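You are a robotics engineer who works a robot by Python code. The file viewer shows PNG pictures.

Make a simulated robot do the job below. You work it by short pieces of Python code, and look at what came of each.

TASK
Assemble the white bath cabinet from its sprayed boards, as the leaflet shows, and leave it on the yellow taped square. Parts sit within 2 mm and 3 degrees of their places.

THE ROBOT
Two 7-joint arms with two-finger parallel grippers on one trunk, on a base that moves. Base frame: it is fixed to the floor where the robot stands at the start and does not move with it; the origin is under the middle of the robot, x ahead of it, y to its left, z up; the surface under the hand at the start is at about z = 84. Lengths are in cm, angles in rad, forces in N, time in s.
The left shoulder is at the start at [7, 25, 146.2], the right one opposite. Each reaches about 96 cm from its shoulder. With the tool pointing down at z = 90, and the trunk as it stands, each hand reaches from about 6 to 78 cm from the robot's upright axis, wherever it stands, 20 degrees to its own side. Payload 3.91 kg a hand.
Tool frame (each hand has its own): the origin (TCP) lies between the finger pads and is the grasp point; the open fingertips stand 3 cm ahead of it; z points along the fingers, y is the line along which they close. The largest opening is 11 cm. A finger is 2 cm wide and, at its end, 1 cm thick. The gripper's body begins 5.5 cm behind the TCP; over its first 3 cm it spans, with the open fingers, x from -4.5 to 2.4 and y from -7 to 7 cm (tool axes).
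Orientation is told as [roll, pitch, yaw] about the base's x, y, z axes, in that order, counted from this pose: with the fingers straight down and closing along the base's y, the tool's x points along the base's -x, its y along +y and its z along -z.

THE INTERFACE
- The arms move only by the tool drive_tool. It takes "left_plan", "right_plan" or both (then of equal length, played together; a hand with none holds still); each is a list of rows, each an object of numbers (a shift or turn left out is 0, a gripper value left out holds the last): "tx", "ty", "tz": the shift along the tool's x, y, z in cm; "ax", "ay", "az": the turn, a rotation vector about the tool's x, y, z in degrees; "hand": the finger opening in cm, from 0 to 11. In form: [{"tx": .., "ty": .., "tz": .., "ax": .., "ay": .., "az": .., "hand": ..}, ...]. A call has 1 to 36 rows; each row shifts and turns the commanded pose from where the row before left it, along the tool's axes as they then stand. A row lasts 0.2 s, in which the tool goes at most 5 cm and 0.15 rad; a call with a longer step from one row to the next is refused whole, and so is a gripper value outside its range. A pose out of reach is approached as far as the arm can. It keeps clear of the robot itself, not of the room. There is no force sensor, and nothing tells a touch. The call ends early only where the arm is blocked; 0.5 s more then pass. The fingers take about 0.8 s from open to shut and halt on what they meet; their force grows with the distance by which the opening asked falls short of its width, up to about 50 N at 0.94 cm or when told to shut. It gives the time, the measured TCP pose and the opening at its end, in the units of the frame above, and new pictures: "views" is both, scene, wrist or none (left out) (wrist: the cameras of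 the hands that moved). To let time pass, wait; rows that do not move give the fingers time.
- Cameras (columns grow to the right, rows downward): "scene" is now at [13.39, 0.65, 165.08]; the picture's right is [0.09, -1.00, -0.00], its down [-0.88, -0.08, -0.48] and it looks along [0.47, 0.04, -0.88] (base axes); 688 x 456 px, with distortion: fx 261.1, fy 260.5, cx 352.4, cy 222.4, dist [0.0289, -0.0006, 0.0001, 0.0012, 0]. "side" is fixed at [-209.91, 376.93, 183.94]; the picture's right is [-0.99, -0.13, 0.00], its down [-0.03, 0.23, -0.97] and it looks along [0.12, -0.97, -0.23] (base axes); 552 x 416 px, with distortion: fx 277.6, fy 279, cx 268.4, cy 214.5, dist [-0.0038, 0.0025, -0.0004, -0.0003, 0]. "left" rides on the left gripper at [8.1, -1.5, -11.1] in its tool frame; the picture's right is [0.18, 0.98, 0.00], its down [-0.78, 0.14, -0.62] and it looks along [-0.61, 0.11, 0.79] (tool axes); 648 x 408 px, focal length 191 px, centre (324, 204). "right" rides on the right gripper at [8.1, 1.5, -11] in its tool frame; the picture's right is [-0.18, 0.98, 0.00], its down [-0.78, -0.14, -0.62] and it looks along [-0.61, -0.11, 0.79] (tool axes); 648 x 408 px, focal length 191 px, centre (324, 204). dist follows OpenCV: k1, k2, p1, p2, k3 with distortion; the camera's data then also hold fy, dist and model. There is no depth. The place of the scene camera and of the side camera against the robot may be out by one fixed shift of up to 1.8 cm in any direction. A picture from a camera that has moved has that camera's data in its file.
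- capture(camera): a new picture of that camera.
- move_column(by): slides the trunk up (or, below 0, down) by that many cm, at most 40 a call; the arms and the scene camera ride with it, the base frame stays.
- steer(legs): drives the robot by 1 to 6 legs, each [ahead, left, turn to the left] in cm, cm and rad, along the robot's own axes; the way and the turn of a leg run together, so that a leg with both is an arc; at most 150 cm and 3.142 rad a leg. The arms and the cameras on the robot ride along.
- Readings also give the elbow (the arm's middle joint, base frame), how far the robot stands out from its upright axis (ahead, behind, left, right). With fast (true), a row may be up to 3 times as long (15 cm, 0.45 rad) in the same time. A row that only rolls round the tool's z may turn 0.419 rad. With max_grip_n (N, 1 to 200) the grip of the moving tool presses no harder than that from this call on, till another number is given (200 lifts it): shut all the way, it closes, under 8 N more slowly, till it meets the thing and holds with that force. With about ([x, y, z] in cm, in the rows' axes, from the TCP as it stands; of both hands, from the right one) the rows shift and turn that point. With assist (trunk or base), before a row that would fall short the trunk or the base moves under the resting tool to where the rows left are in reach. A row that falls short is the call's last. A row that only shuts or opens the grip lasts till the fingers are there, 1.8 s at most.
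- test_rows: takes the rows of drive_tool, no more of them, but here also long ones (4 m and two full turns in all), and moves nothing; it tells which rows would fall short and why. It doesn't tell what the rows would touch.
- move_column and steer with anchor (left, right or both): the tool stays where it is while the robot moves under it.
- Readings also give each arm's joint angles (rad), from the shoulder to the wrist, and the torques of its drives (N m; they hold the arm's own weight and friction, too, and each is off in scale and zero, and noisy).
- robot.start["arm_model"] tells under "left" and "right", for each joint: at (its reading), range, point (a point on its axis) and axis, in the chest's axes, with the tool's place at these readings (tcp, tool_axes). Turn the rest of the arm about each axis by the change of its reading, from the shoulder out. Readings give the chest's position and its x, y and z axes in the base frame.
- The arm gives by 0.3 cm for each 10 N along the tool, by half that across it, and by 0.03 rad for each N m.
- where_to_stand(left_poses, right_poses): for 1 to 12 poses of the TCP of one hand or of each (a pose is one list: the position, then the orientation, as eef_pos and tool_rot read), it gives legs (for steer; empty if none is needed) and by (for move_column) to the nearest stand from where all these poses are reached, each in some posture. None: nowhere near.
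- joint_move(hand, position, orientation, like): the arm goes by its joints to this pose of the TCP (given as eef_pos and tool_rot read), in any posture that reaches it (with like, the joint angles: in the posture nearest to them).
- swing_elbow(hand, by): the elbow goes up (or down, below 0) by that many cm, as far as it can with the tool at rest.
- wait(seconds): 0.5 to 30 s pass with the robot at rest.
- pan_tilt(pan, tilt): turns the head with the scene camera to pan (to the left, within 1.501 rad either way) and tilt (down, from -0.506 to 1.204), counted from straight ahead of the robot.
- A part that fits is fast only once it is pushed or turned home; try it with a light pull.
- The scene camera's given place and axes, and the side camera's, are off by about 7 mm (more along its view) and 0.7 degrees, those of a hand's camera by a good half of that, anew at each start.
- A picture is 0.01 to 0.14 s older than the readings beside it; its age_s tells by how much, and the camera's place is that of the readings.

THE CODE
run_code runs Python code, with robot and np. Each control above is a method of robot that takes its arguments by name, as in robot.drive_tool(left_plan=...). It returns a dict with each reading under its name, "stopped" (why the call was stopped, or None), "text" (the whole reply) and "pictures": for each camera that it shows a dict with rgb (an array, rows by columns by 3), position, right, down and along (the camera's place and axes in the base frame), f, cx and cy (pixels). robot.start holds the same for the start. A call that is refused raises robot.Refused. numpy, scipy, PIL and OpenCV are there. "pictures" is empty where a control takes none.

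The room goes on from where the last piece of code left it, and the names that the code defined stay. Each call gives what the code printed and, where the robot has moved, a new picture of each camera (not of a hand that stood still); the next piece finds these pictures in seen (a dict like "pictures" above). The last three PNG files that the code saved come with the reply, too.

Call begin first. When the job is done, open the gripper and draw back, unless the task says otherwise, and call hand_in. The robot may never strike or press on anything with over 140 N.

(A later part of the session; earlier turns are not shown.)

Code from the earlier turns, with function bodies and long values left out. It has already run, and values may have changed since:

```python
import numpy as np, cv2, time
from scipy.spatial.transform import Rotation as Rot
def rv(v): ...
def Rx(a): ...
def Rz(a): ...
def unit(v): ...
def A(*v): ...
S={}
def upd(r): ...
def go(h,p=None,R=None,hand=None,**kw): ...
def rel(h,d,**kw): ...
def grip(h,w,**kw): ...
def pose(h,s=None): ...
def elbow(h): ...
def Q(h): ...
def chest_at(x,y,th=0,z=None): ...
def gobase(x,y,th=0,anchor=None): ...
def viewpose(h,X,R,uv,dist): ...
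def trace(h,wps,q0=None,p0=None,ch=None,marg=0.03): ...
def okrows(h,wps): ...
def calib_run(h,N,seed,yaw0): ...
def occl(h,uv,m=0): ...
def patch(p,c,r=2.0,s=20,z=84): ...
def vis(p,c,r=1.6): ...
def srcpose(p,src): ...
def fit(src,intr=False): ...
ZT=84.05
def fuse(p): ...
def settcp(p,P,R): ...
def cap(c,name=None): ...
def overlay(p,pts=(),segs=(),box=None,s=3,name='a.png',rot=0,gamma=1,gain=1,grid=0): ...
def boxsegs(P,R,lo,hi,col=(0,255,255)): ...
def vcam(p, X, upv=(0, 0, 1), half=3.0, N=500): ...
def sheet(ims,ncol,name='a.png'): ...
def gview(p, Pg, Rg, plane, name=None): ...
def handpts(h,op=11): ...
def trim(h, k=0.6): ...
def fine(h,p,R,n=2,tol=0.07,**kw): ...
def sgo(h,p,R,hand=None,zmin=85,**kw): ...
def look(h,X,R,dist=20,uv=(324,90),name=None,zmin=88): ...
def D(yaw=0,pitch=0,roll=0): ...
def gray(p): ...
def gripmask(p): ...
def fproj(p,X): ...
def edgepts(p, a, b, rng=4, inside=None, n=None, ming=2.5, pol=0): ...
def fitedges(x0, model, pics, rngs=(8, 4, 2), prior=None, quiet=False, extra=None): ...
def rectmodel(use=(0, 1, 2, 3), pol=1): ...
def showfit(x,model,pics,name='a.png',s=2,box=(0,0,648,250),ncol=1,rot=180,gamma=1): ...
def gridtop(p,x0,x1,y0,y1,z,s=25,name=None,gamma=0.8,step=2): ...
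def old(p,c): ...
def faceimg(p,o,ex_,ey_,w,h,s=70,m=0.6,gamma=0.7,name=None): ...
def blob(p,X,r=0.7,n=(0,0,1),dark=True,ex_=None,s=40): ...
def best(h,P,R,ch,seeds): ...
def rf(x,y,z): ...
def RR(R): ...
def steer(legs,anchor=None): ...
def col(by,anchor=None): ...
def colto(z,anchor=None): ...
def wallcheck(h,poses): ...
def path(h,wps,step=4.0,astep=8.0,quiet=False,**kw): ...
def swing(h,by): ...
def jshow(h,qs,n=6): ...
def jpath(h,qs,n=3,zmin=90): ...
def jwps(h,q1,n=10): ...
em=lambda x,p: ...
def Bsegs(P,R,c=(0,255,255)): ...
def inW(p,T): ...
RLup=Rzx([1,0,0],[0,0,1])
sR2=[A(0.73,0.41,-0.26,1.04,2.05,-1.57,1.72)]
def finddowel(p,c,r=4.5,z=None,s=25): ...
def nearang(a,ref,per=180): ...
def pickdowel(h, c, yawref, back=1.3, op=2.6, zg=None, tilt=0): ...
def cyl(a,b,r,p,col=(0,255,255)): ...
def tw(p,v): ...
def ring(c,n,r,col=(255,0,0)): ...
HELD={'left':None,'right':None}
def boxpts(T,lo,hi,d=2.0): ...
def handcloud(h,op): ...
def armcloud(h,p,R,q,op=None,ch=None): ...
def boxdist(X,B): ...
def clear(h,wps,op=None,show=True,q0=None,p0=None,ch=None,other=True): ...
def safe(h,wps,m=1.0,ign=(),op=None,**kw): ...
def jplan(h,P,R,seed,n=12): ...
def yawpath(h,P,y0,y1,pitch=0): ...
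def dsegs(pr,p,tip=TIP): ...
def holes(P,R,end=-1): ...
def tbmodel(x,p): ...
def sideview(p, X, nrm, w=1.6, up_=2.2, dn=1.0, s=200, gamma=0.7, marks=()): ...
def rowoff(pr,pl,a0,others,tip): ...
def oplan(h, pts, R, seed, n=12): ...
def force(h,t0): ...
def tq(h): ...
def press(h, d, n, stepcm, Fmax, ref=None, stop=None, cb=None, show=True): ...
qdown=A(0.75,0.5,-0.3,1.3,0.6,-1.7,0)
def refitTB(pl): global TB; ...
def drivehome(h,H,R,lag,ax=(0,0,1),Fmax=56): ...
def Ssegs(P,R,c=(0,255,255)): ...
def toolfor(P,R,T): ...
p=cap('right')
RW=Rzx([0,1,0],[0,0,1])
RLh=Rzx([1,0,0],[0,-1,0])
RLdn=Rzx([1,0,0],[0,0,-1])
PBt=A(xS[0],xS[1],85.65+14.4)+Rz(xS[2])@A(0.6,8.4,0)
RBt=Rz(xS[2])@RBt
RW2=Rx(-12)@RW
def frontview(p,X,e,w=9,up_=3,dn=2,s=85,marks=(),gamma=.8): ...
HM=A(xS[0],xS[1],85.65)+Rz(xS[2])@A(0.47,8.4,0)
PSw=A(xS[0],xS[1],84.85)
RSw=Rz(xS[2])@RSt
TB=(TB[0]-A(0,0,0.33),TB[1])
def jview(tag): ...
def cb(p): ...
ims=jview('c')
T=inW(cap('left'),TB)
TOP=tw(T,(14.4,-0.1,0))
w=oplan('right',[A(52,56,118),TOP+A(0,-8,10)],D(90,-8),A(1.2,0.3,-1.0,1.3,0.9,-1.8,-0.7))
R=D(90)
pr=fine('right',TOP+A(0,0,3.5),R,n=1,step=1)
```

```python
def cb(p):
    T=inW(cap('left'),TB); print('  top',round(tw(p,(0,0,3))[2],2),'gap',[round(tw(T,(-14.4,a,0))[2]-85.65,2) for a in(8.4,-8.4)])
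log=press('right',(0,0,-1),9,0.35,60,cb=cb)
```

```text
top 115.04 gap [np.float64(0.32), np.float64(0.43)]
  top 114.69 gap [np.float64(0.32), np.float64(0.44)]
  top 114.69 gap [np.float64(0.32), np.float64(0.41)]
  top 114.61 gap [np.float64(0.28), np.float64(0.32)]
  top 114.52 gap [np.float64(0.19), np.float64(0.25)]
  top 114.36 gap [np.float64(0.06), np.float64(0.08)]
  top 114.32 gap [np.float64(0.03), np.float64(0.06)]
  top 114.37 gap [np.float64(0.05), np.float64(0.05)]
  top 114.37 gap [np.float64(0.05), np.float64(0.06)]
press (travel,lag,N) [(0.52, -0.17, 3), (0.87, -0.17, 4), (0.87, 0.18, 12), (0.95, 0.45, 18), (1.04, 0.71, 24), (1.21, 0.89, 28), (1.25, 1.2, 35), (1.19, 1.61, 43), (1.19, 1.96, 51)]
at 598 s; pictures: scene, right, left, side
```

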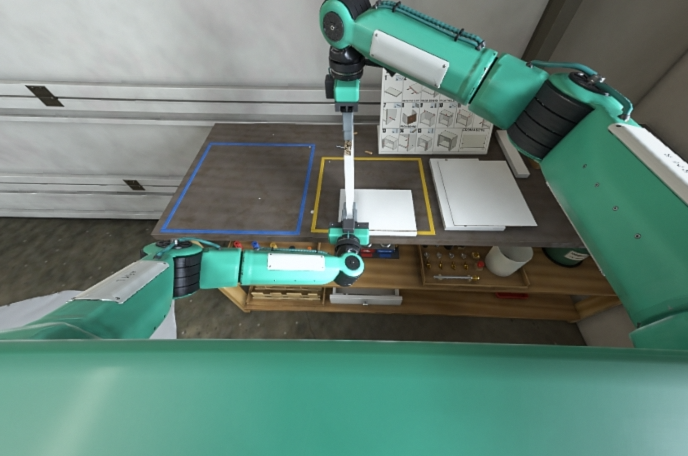

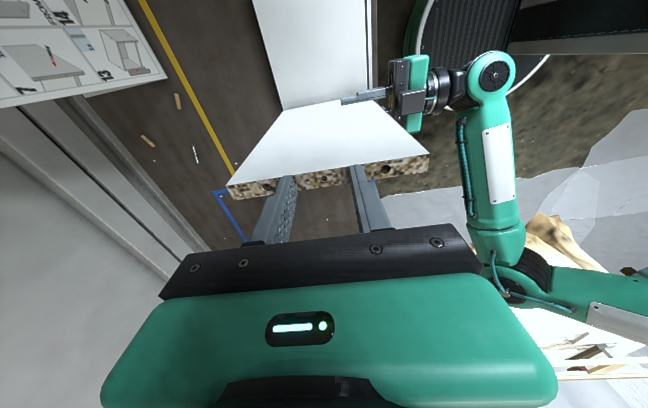

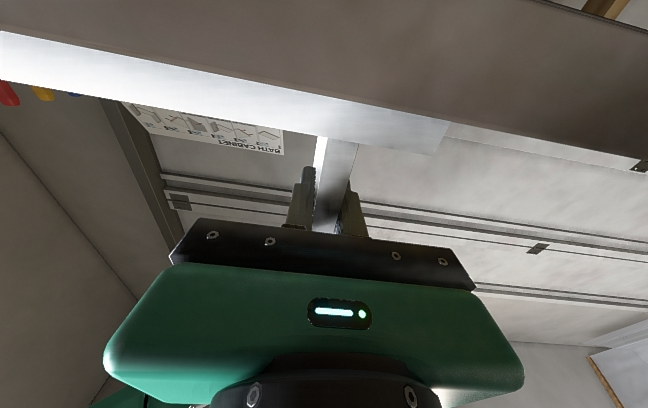

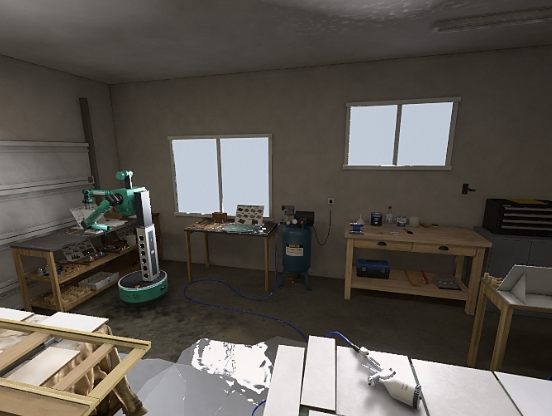

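```python
rel('right',A(0,0,2.2),step=0.7,quiet=True); rel('right',A(0,-2,5),quiet=True)
w=oplan('right',[A(52,58,120),A(52.7,50,104)],RW2,sR2[0]); safe('right',w,m=2,quiet=True)
grip('right',11)
TSL=(TB[0]+TB[1]@A(-15.2,0.6,8.4),TB[1])
HELD['left']=np.vstack([boxpts(TB,(-14.4,-8.4,-.8),(14.4,8.4,.8)),boxpts(TSL,(-.8,-9,-12.22),(.8,9,12.22))])
safe('right',[(A(56,60,96),Rz(10)@Rx(-5)@RW)],m=1.5,quiet=True)
pr0=cap('right'); trim('left',0.5); 
rel('left',A(0,0,1.6),step=0.3); pr=cap('right'); pl=cap('left')
sheet([overlay(pr0,segs=Ssegs(PSw,RSw),box=(200,100,480,250),s=3.4,name=None,gamma=1.2),overlay(pr,segs=Ssegs(*inW(pl,TSL))+Bsegs(*inW(pl,TB),(0,255,0)),box=(200,100,480,250),s=3.4,name=None,gamma=1.2)],2)
overlay(pl,segs=Ssegs(*inW(pl,TSL))+Bsegs(*inW(pl,TB),(0,255,0)),box=(0,0,500,200),s=3,name='b.png',rot=180);
```

```text
right opening 11.01
left pos [46.69 76.51 92.69] err [-0.06 -0.16  0.08] aerr [ 0.42  0.87 -0.02] open 1.57 q [ 0.83  0.37 -1.71  1.61  2.35  1.41 -1.25] elb [ 21. 111. 106.]
at 610 s; pictures: scene, right, left, side, a.png, b.png
```

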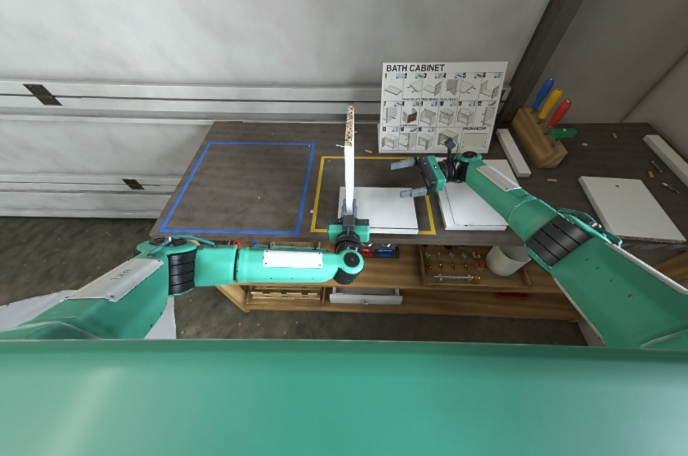

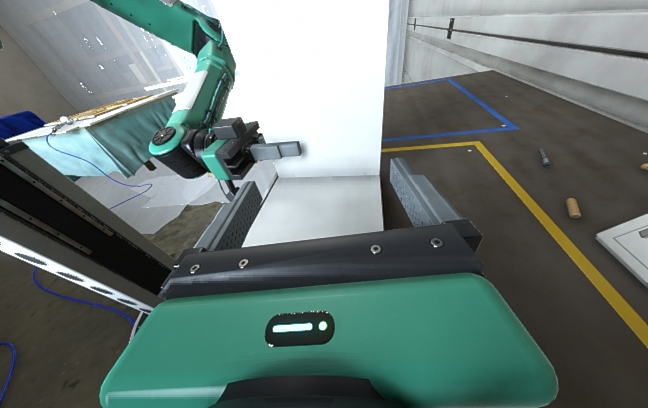

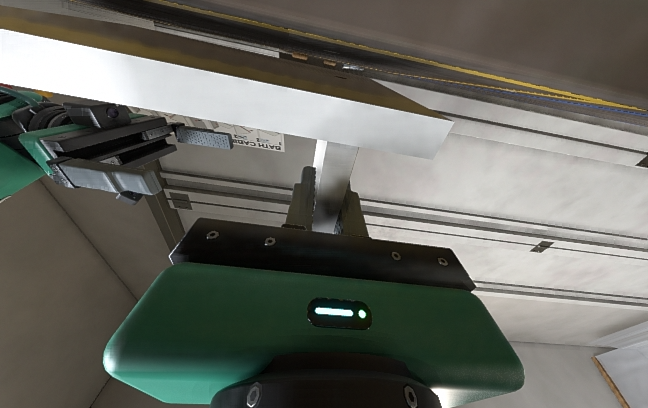

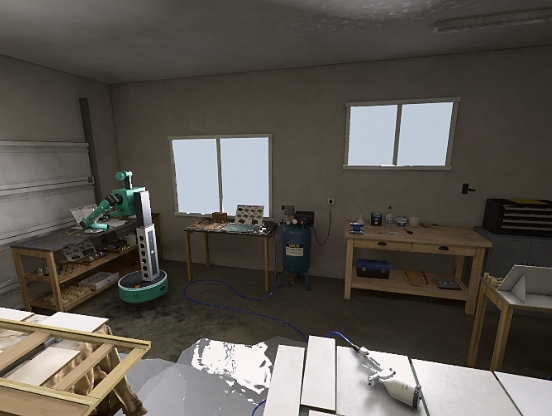

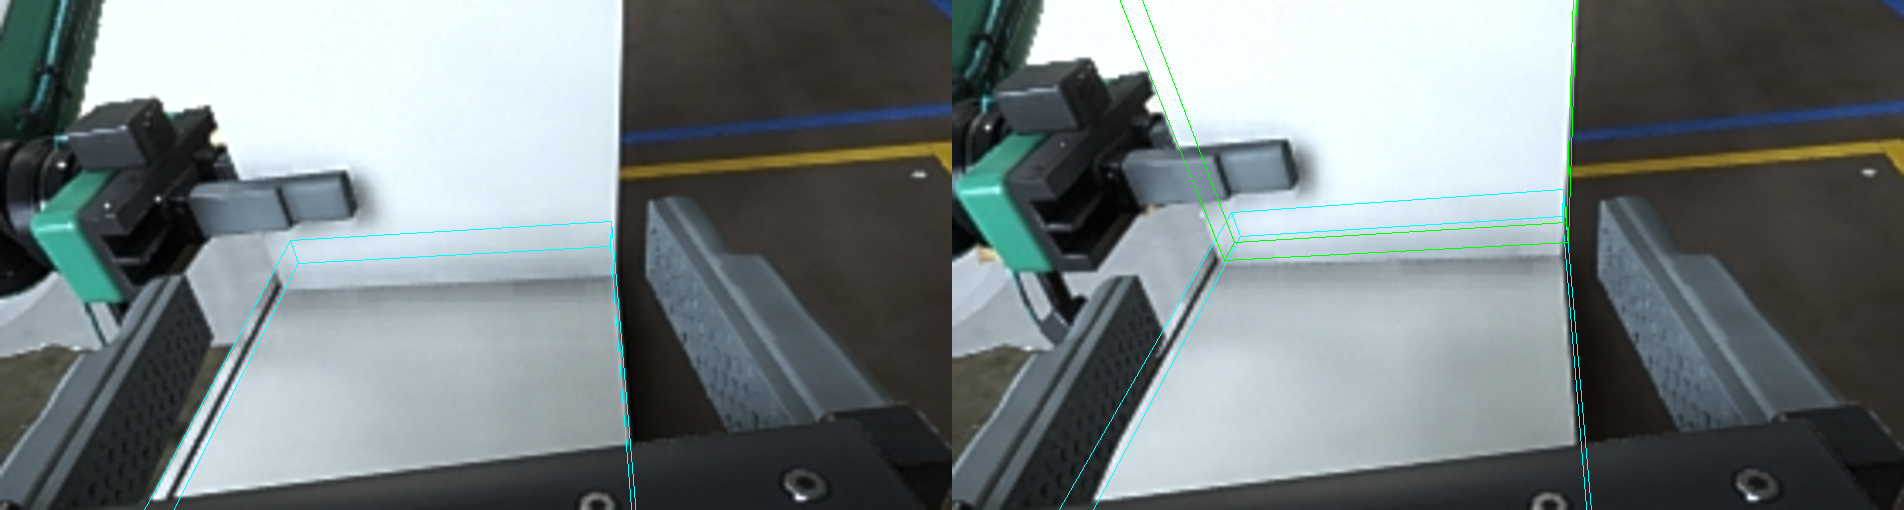

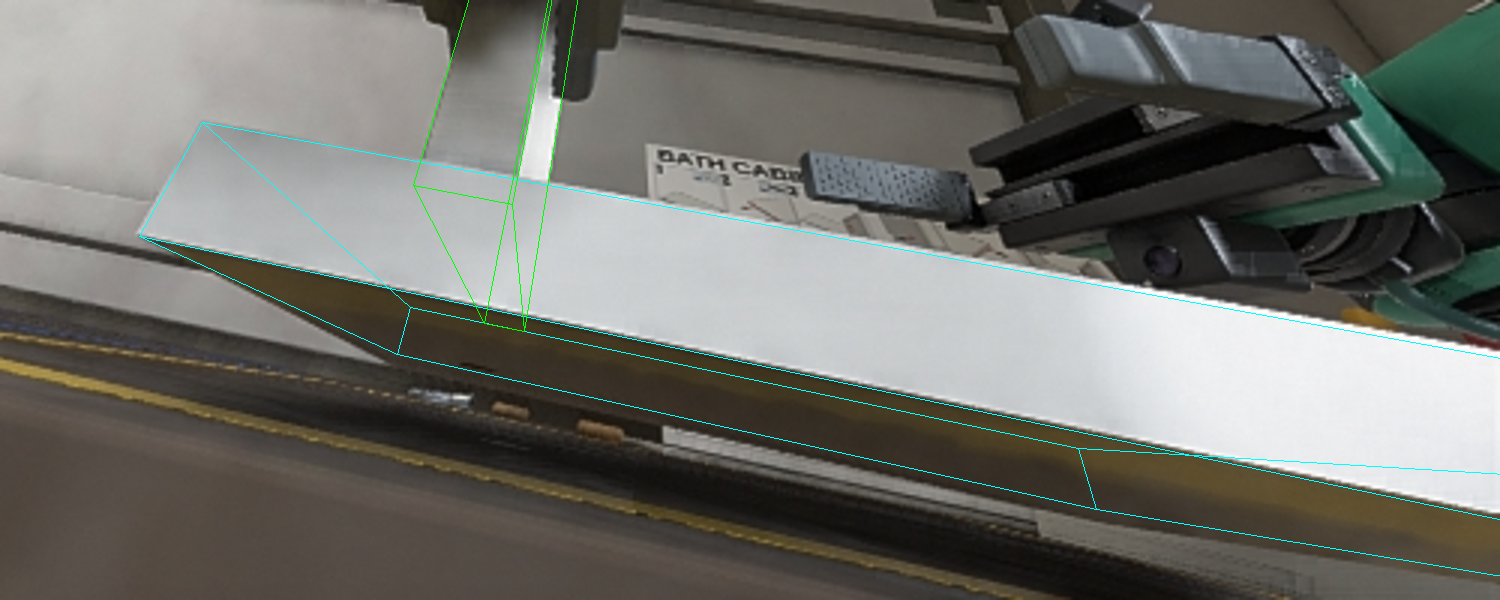

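```python
upd(robot.wait(seconds=3)); pr2=cap('right'); pl2=cap('left')
def Lmodel(T0,edges):
    def m(x,p):
        P,R=T0(); P=P+x[:3]; R=rv(x[3:6])@R
        return [(P+R@A(*a),P+R@A(*b),None,0) for a,b in edges[p['cam']]]
    return m
edges={'right':[((-14.4,-8.4,.8),(0,-8.4,.8)),((-14.4,-8.4,.8),(-14.4,8,.8)),((-14.4,-8.4,1),(-14.4,-8.4,12))],
       'left':[((-14.4,9.6,-3.8),(-14.4,9.6,12)),((-16,9.6,-3.8),(-16,9.6,12)),((-16,9.6,-3.82),(-14.4,9.6,-3.82)),((-16,9.6,-3.82),(-16,-8.4,-3.82))]}
for a,b in [(pr,pl),(pr2,pl2)]:
    m=Lmodel(lambda:inW(b,TB),edges); x=fitedges(np.zeros(6),m,[a,b],rngs=(6,3,2),prior=[.5,.5,1,2,3,2]); print(fitedges.info)
showfit(x,m,[pr2,pl2],'a.png',s=2.2,box=(0,0,648,260),rot=0)
```

```text
fit [0.101, -0.212, -0.258, -0.173, 1.37, 0.074] n 216 med 0.08
[(0, 0, 36, 0.03), (0, 1, 41, 0.06), (0, 2, 22, 0.05), (1, 0, 37, -0.08), (1, 1, 37, 0.08), (1, 3, 43, -0.02)]
fit [0.105, -0.183, -0.247, -0.17, 1.342, 0.249] n 214 med 0.1
[(0, 0, 35, -0.0), (0, 1, 40, 0.09), (0, 2, 22, 0.17), (1, 0, 37, 0.03), (1, 1, 37, 0.02), (1, 3, 43, -0.06)]
at 613 s; pictures: scene, left, side, a.png
```

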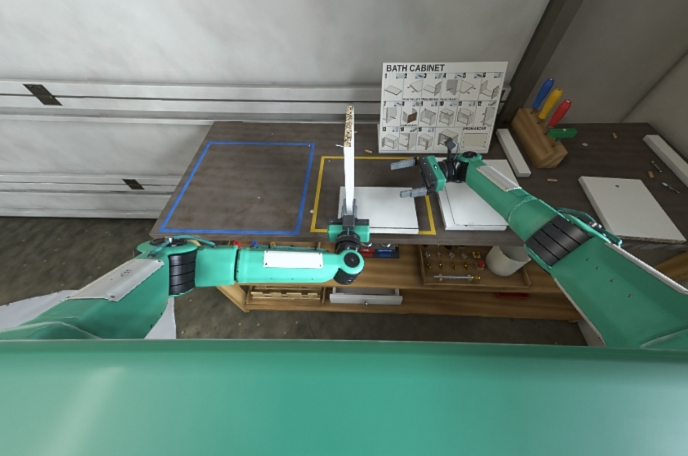

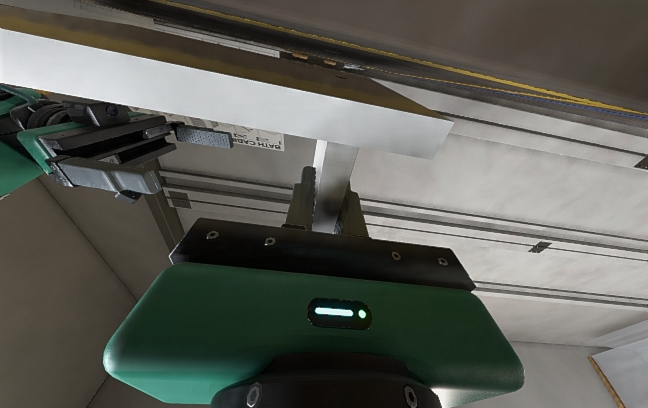

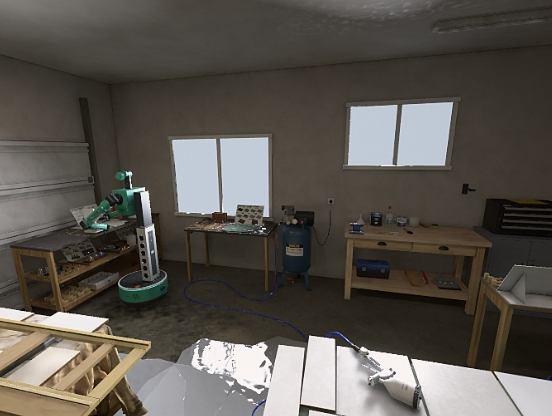

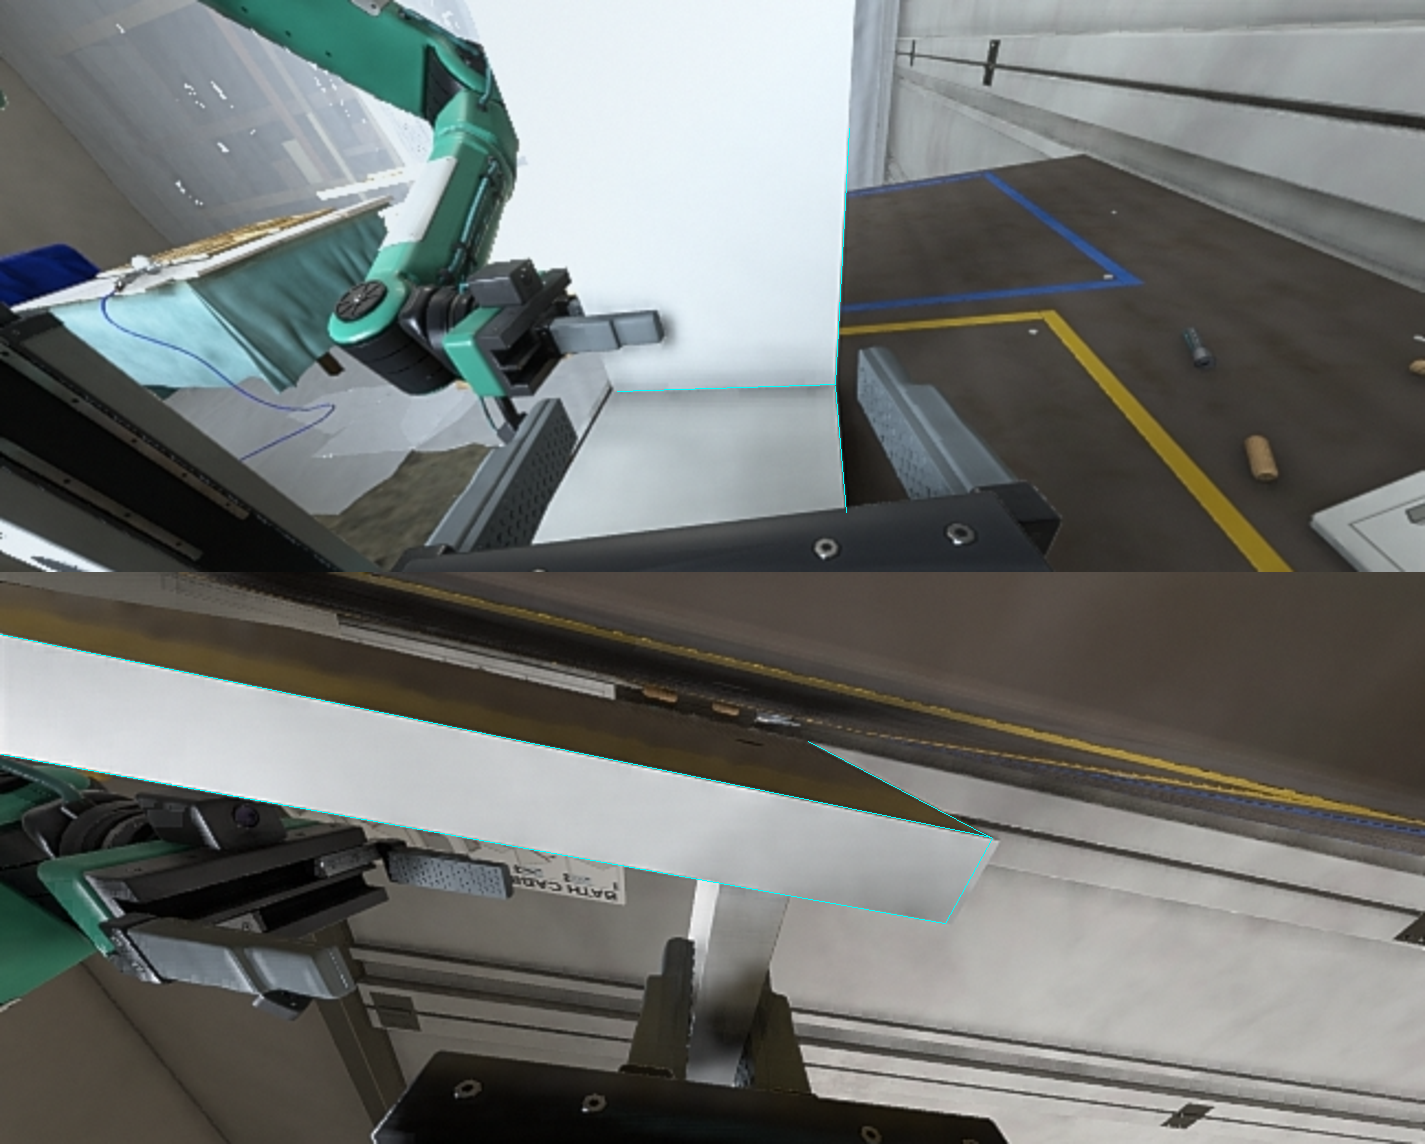

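```python
Pw,Rw=inW(pl2,TB); Pw=Pw+x[:3]; Rw=rv(x[3:6])@Rw; P_,R_=pl2['tcp']; TB=(R_.T@(Pw-P_),R_.T@Rw); print(TB[0],np.degrees(Rot.from_matrix(TB[1]@np.c_[[-1,0,0],[0,0,-1],[0,-1,0]].T).as_rotvec()))
def setL():
    global TSL
    TSL=(TB[0]+TB[1]@A(-15.2,0.6,8.4),TB[1]); HELD['left']=np.vstack([boxpts(TB,(-14.4,-8.4,-.8),(14.4,8.4,.8)),boxpts(TSL,(-.8,-9,-12.22),(.8,9,12.22))])
setL()
safe('right',[(A(54,42,104),RW2)],m=1.5,quiet=True)
w=oplan('right',[A(48,38,112)],D(0,-35),qdown); safe('right',w,m=2,quiet=True)
w=[(A(46,82,104),RLdn),(A(45,86,111),RLh),(A(45,86,112),RLup)]
clear('left',w); safe('left',w,m=2,step=2,astep=4)
pl=cap('left')
overlay(pl,segs=Ssegs(*inW(pl,TSL))+Bsegs(*inW(pl,TB),(0,255,0)),box=(0,0,500,220),s=3);
```

```text
[-8.8  -0.26  6.12] [-0.11  0.74  0.02]
clear {'bench': 5.5, 'held-bench': 3.5} ikerr 0.00 marg 0.37 q [ 0.34  0.45 -0.76  2.14  2.47  1.04  1.06]
left pos [ 45.35  85.85 112.12] err [ 0.35 -0.15  0.12] aerr [0.24 0.69 0.27] open 1.57 q [ 0.34  0.43 -0.75  2.15  2.48  1.05  1.03] elb [  6. 114.  98.]
at 631 s; pictures: scene, right, left, side, a.png
```

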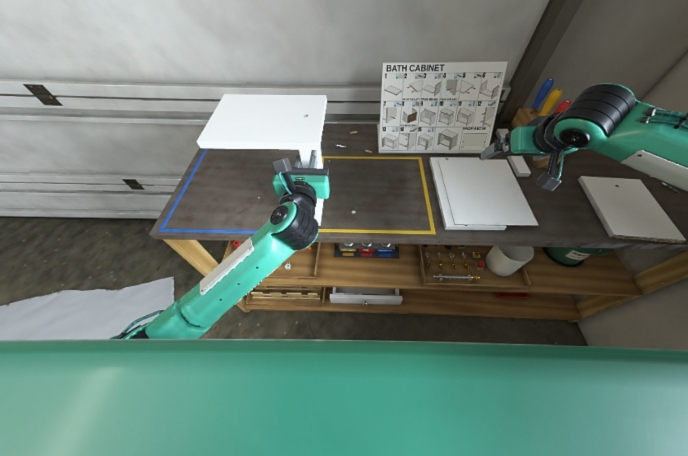

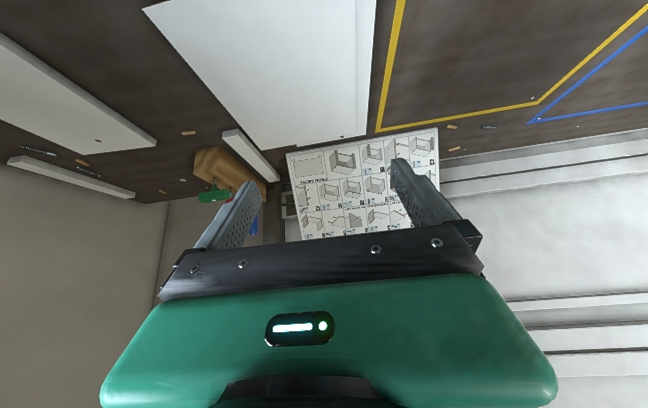

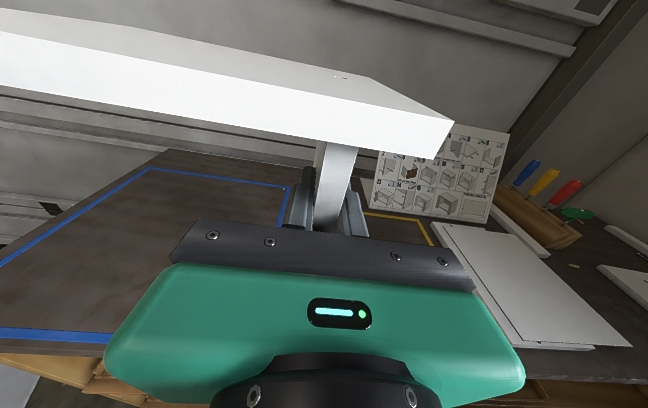

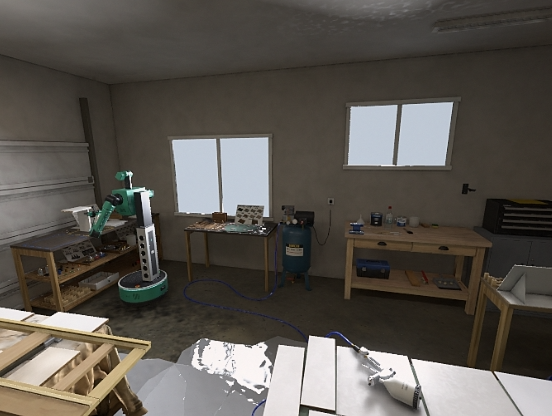

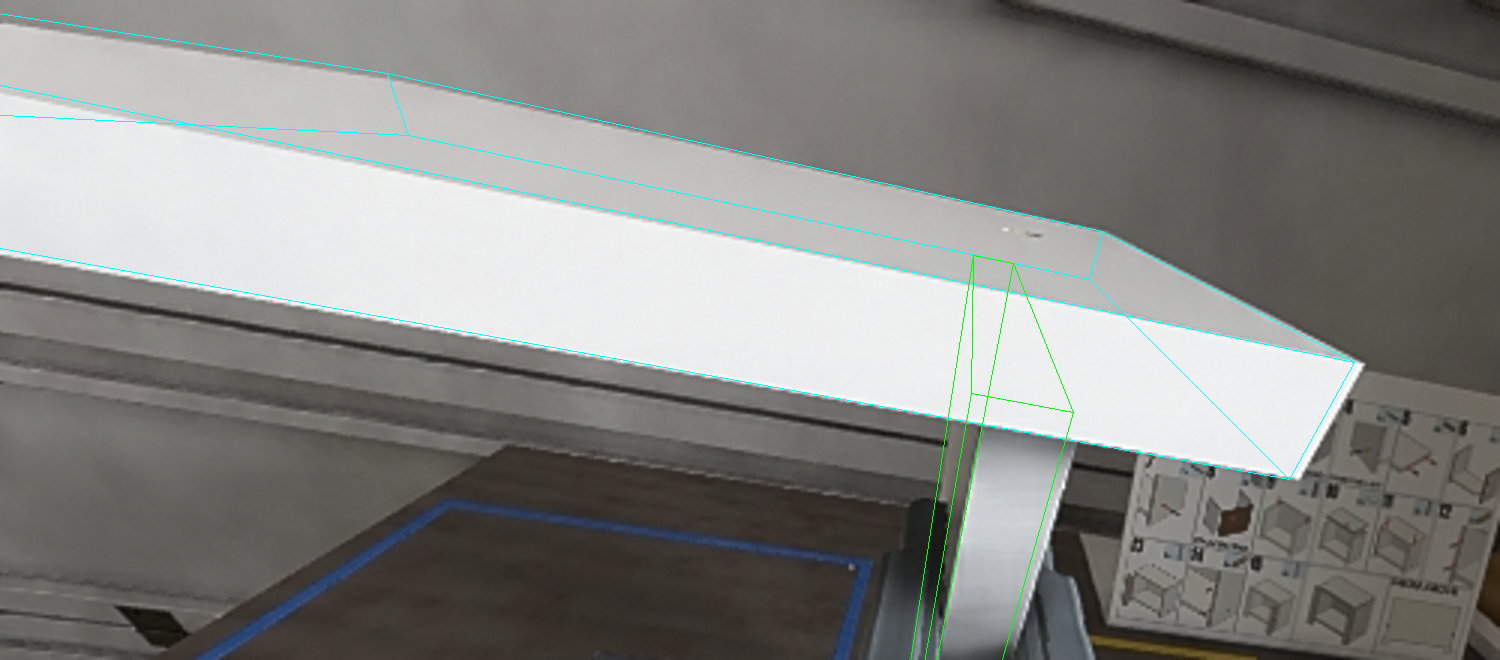

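```python
gobase(-2,32,-4); print(pose('left')[0],pose('right')[0],elbow('right'))
R=D(0,-30); w=[(viewpose('right',(78,7.5,96),R,(324,70),21),R)]; clear('right',w); safe('right',w,m=2); pk1=cap('right')
R=D(50,-35); w=[(viewpose('right',(78,7.5,96),R,(324,70),21),R)]; safe('right',w,m=2); pk2=cap('right')
sheet([vcam(pk1,A(78,7.5,95),half=7,N=600)['rgb'],vcam(pk2,A(78,7.5,95),half=7,N=600)['rgb']],2,'a.png')
w=[(A(66,-18,104),D(-60,-10)),(A(64,-26,97),D(-120,0))]; safe('right',w,m=2); p=cap('right')
gridtop(p,58,78,-36,-23,84.45,40,'b.png',step=1);
```

```text
baseW [-2.22 31.93 -3.36]
[ 57.96  40.62 111.98] [ 57.14  -7.27 111.79] [ 17.33 -30.27 125.93]
clear {'tools': 1.7} ikerr 0.00 marg 0.60 q [ 1.31  0.47 -1.29  1.14  1.   -1.18  0.62]
UNSAFE {'tools': 1.7} every row is in reach
Traceback (most recent call last):
  File "code86", line 3, in <module>
    R=D(0,-30); w=[(viewpose('right',(78,7.5,96),R,(324,70),21),R)]; clear('right',w); safe('right',w,m=2); pk1=cap('right')
                                                                                       ~~~~^^^^^^^^^^^^^^^
RuntimeError: unsafe
at 635 s; pictures: scene, right, left, side
```

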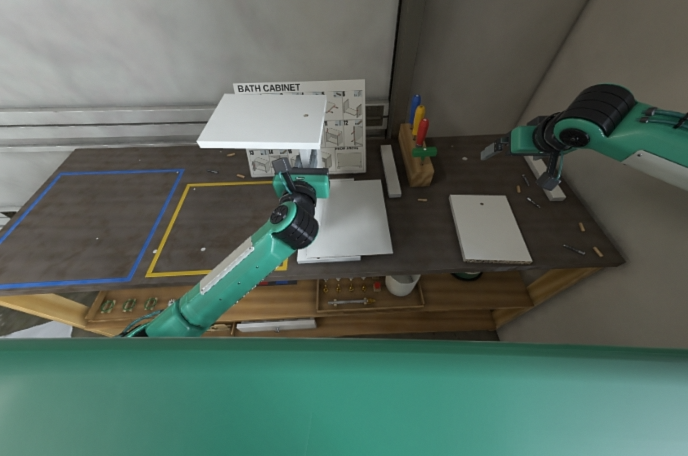

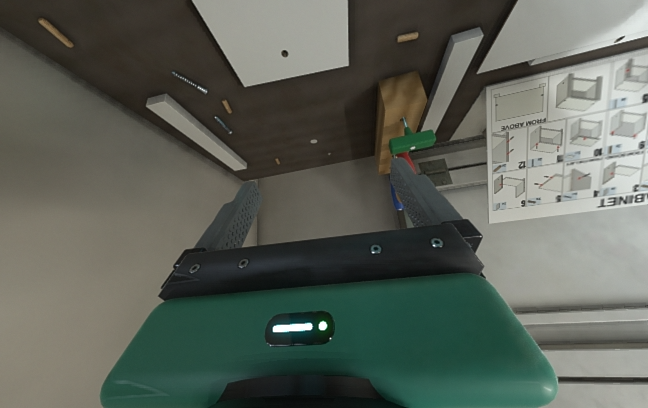

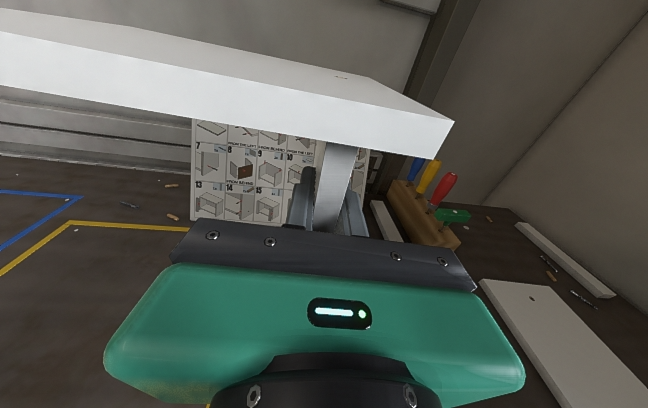

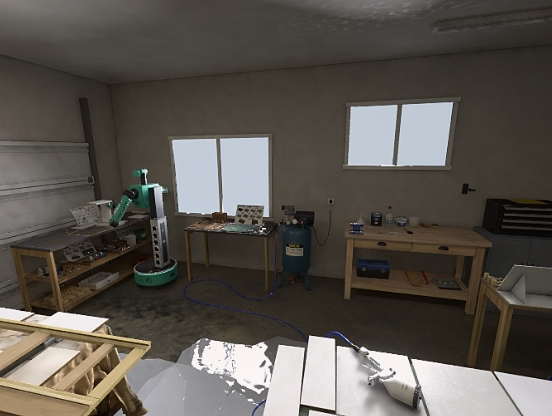

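```python
w=[(A(62,-18,106),D(-60,-10)),(A(64.5,-27,99),D(-120,0)),(A(65.2,-29,94),D(-153,0))]; clear('right',w); safe('right',w,m=2); grip('right',4.5); p=cap('right')
gridtop(p,59,72,-35,-24,84.47,55,'a.png',step=1);
```

```text
clear {'stack': 5.8} ikerr 0.00 marg 0.43 q [ 1.12  0.73 -1.07  0.66  1.22 -1.42  2.49]
right pos [ 65.03 -29.13  94.24] err [-0.17 -0.13  0.24] aerr [ 0.08 -0.15  0.04] open 11.01 q [ 1.1   0.76 -1.05  0.74  1.22 -1.43  2.52] elb [ 28. -21. 119.]
right opening 4.53
at 641 s; pictures: scene, right, side, a.png
```

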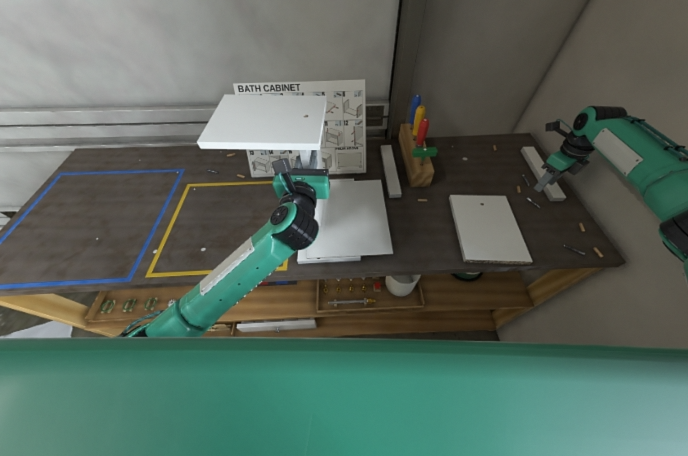

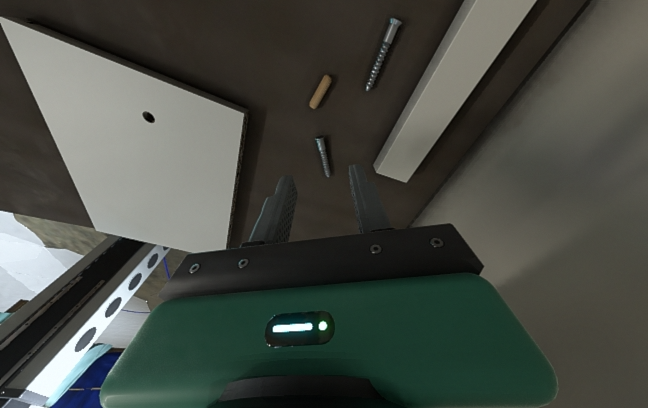

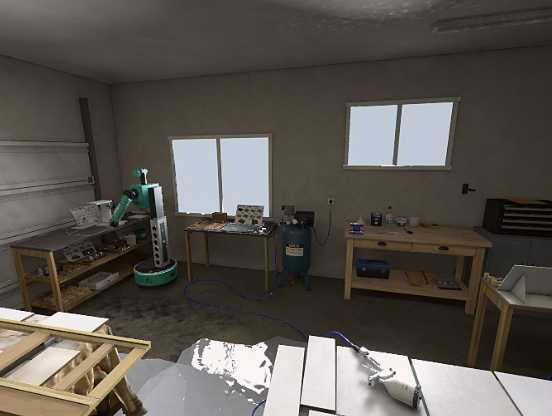

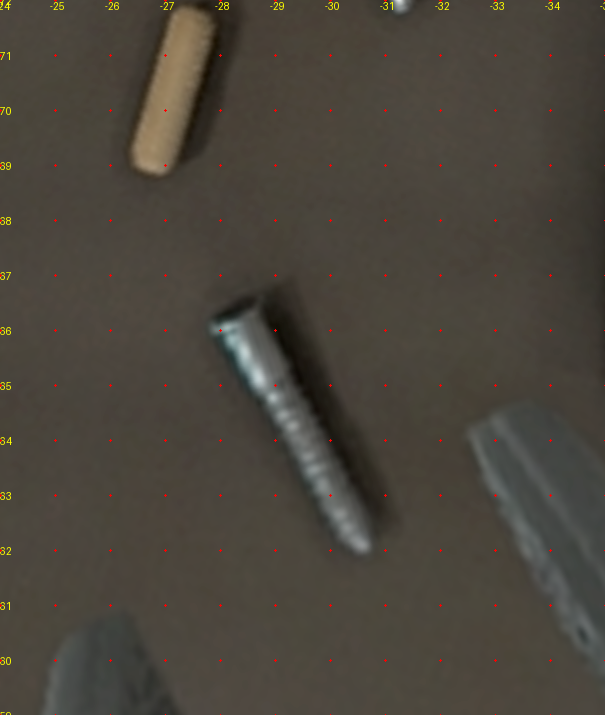

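```python
def pickscrew(h,head,tip,yawref,off=1.5):
    head=np.array(head,float); d=unit(np.array(tip,float)-head); yaw=nearang(np.degrees(np.arctan2(d[1],d[0])),yawref,360); R=D(yaw)
    P=A(*(head+off*d),ZT+2.98)
    go(h,P+A(0,0,3),R,hand=2.6,step=2,quiet=True); p=fine(h,P+A(0,0,0.9),R,step=1)
    i0=overlay(p,segs=cyl(A(*head,ZT+.45),A(*tip,ZT+.38),.35,p),box=(270,130,380,250),s=4,name=None,gamma=.7)
    go(h,P,R,step=0.45,quiet=True); p0=cap(h); print('at',p0['tcp'][0]-P)
    i1=overlay(p0,segs=cyl(tw(p0,(off,0,2.6)),tw(p0,(off-5,0,2.6)),.35,p0),box=(270,130,380,250),s=4,name=None,gamma=.7)
    grip(h,0); go(h,P+A(0,0,5),R,step=1.5,quiet=True); p2=cap(h); print('held',S[h+'_opening'])
    i2=overlay(p2,box=(295,140,350,200),s=8,name=None,gamma=.6)
    sheet([i0,i1,i2],3)
pickscrew('right',(66.4,-28.3),(61.95,-30.62),-153)
```

```text
right fine [ 65.03 -28.92  87.9 ] e [-0.04  0.07 -0.03] [ 0.06 -0.2  -0.02]
at [ 0.03 -0.    0.07]
right opening 0.55
held 0.55
at 647 s; pictures: scene, right, side, a.png
```

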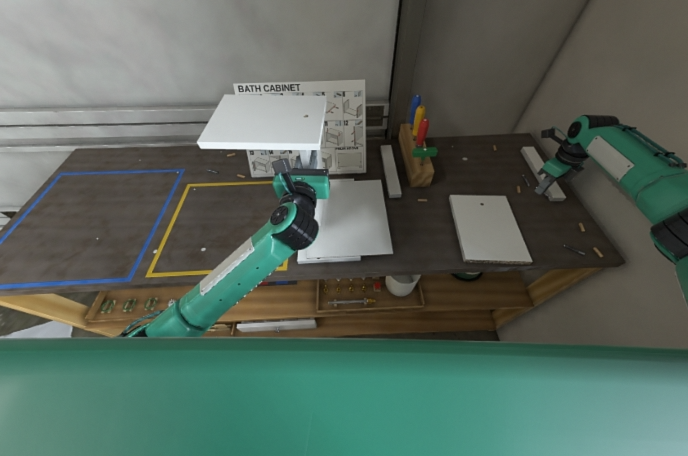

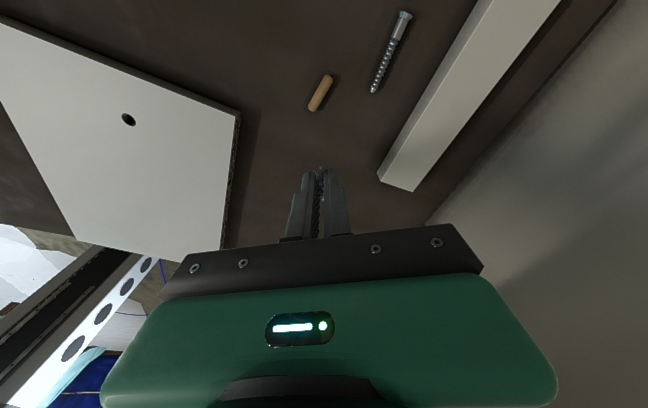

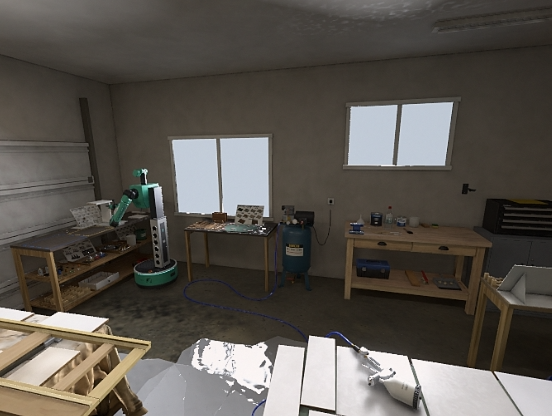

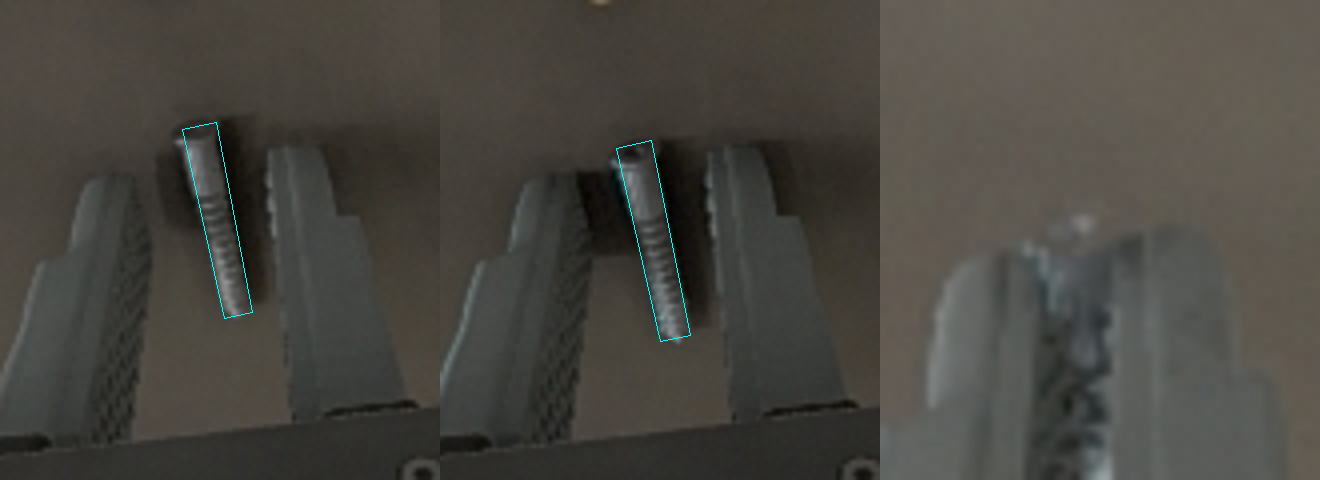

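```python
safe('right',[(A(62,-22,106),D(-153,0))],quiet=True)
res=[]; sK=[A(1.5,0.5,-1.3,1.4,1.4,-1.7,0)]
for yl in [0,-30]:
  Pl=A(50,62,107.3); Rl_=Rz(yl)@RLup; Hs=Pl+Rl_@A(7.2,0,6)
  for bx in [-10,-3,4]:
    for by in [60,70,80]:
      for cz in [140,146,150]:
        ch=chest_at(bx,by,0,cz)
        ms=[best('left',Pl,Rl_,ch,[Q('left')]),best('right',Hs+A(0,0,4)+Rz(yl)@A(0,-2.8,0),Rz(yl)@RW,ch,sR2),best('right',Hs+A(0,0,13),D(0),ch,sK),best('right',Hs+A(0,0,21),D(0),ch,sK)]
        res.append((round(min(m[0] for m in ms),2),yl,bx,by,cz,[round(float(m[0]),2) for m in ms],ms[2][1]))
for r in sorted(res,key=lambda t:-t[0])[:8]: print(r)
```

```text
(np.float64(0.53), 0, 4, 60, 150, [0.6, 0.69, 0.56, 0.53], array([ 1.6 ,  0.28, -1.71,  1.74,  1.58, -1.44,  1.46]))
(np.float64(0.53), -30, 4, 60, 150, [0.69, 0.55, 0.57, 0.53], array([ 1.61,  0.36, -1.71,  1.82,  1.58, -1.44,  1.46]))
(np.float64(0.51), -30, 4, 70, 150, [0.61, 0.55, 0.55, 0.51], array([ 1.59,  0.61, -1.7 ,  1.95,  1.55, -1.46,  1.34]))
(np.float64(0.5), 0, 4, 60, 146, [0.6, 0.72, 0.55, 0.5], array([ 1.69,  0.28, -1.7 ,  1.75,  1.67, -1.46,  1.45]))
(np.float64(0.5), -30, -3, 60, 150, [0.72, 0.71, 0.54, 0.5], array([ 1.58,  0.32, -1.68,  1.59,  1.58, -1.46,  1.27]))
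(np.float64(0.49), 0, -3, 60, 150, [0.55, 0.63, 0.54, 0.49], array([ 1.58,  0.24, -1.68,  1.51,  1.59, -1.47,  1.27]))
(np.float64(0.49), -30, -3, 70, 150, [0.56, 0.73, 0.54, 0.49], array([ 1.58,  0.55, -1.68,  1.72,  1.56, -1.47,  1.17]))
(np.float64(0.47), -30, -3, 60, 146, [0.7, 0.65, 0.52, 0.47], array([ 1.66,  0.32, -1.68,  1.6 ,  1.66, -1.48,  1.27]))
at 648 s; pictures: scene, right, side
```

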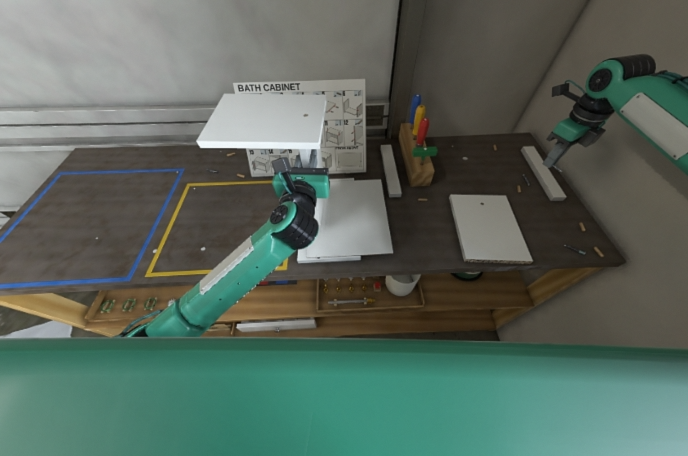

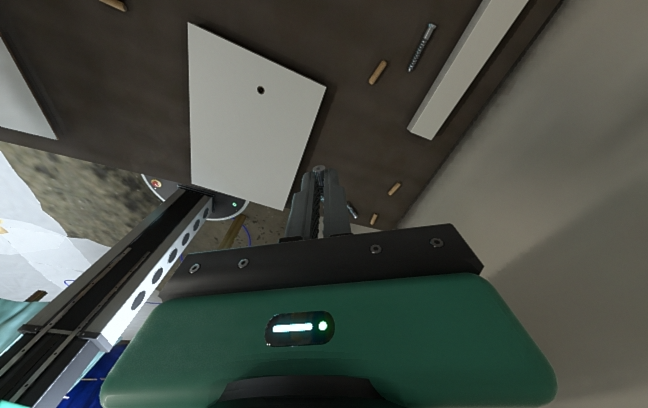

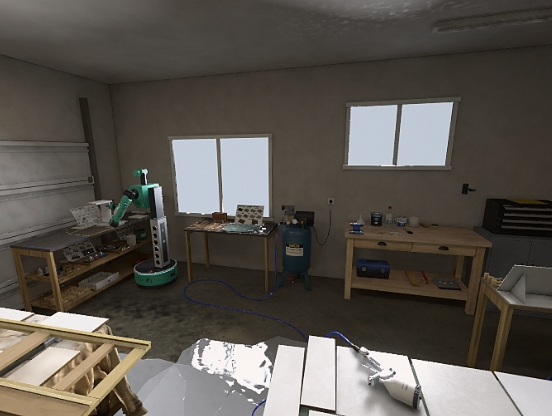

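```python
colto(146); gobase(0,60,0); print(pose('left')[0],pose('right')[0])
YL=-20
RBup=Rz(YL)@np.c_[[0,0,-1],[-1,0,0],[0,1,0]].astype(float)
def standL(x,y):
    PB_=A(x,y,ZT+14.4); Pl,Rl_=toolfor(PB_,RBup,TB)
    safe('left',[(Pl+A(0,0,4),Rl_)],m=2,step=3,astep=4,quiet=True)
    fine('left',Pl+A(0,0,0.7),Rl_,step=1.2)
    log=press('left',(0,0,-1),6,0.22,9)
    return Pl
standL(55.5,60)
pl=cap('left'); T=inW(pl,TB); HSc=tw(T,(-16,0.1,0)); print(HSc)
RI=Rz(YL)@RW
w=oplan('right',[A(56,25,124),HSc+A(0,0,8)-12*RI[:,2]],Rz(YL)@Rx(-30)@RW,sR2[0]); safe('right',w,m=2)
pr=cap('right')
overlay(pr,segs=Ssegs(*inW(pl,TSL))+ring(HSc,(0,0,1),.5),box=(100,0,548,260),s=2.5);
```

```text
chest z 145.89
baseW [-0.06 59.87 -0.61]
[ 59.84  71.71 126.04] [ 67.03   9.56 120.25]
left fine [ 49.78  61.85 108.18] e [0.01 0.04 0.15] [-0.23 -0.3  -0.45]
press (travel,lag,N) [(0.35, -0.13, 0), (0.45, -0.01, 0), (0.76, -0.1, 0), (0.89, -0.01, 3), (0.92, 0.18, 10)]
[ 55.08  60.17 114.43]
right pos [ 50.95  49.02 122.35] err [-0.03  0.12 -0.08] aerr [-0.11 -0.11 -0.06] open 0.55 q [ 0.65  0.9  -0.87  2.14  1.38 -0.76  2.79] elb [ 23.   4. 126.]
at 665 s; pictures: scene, right, left, side, a.png
```

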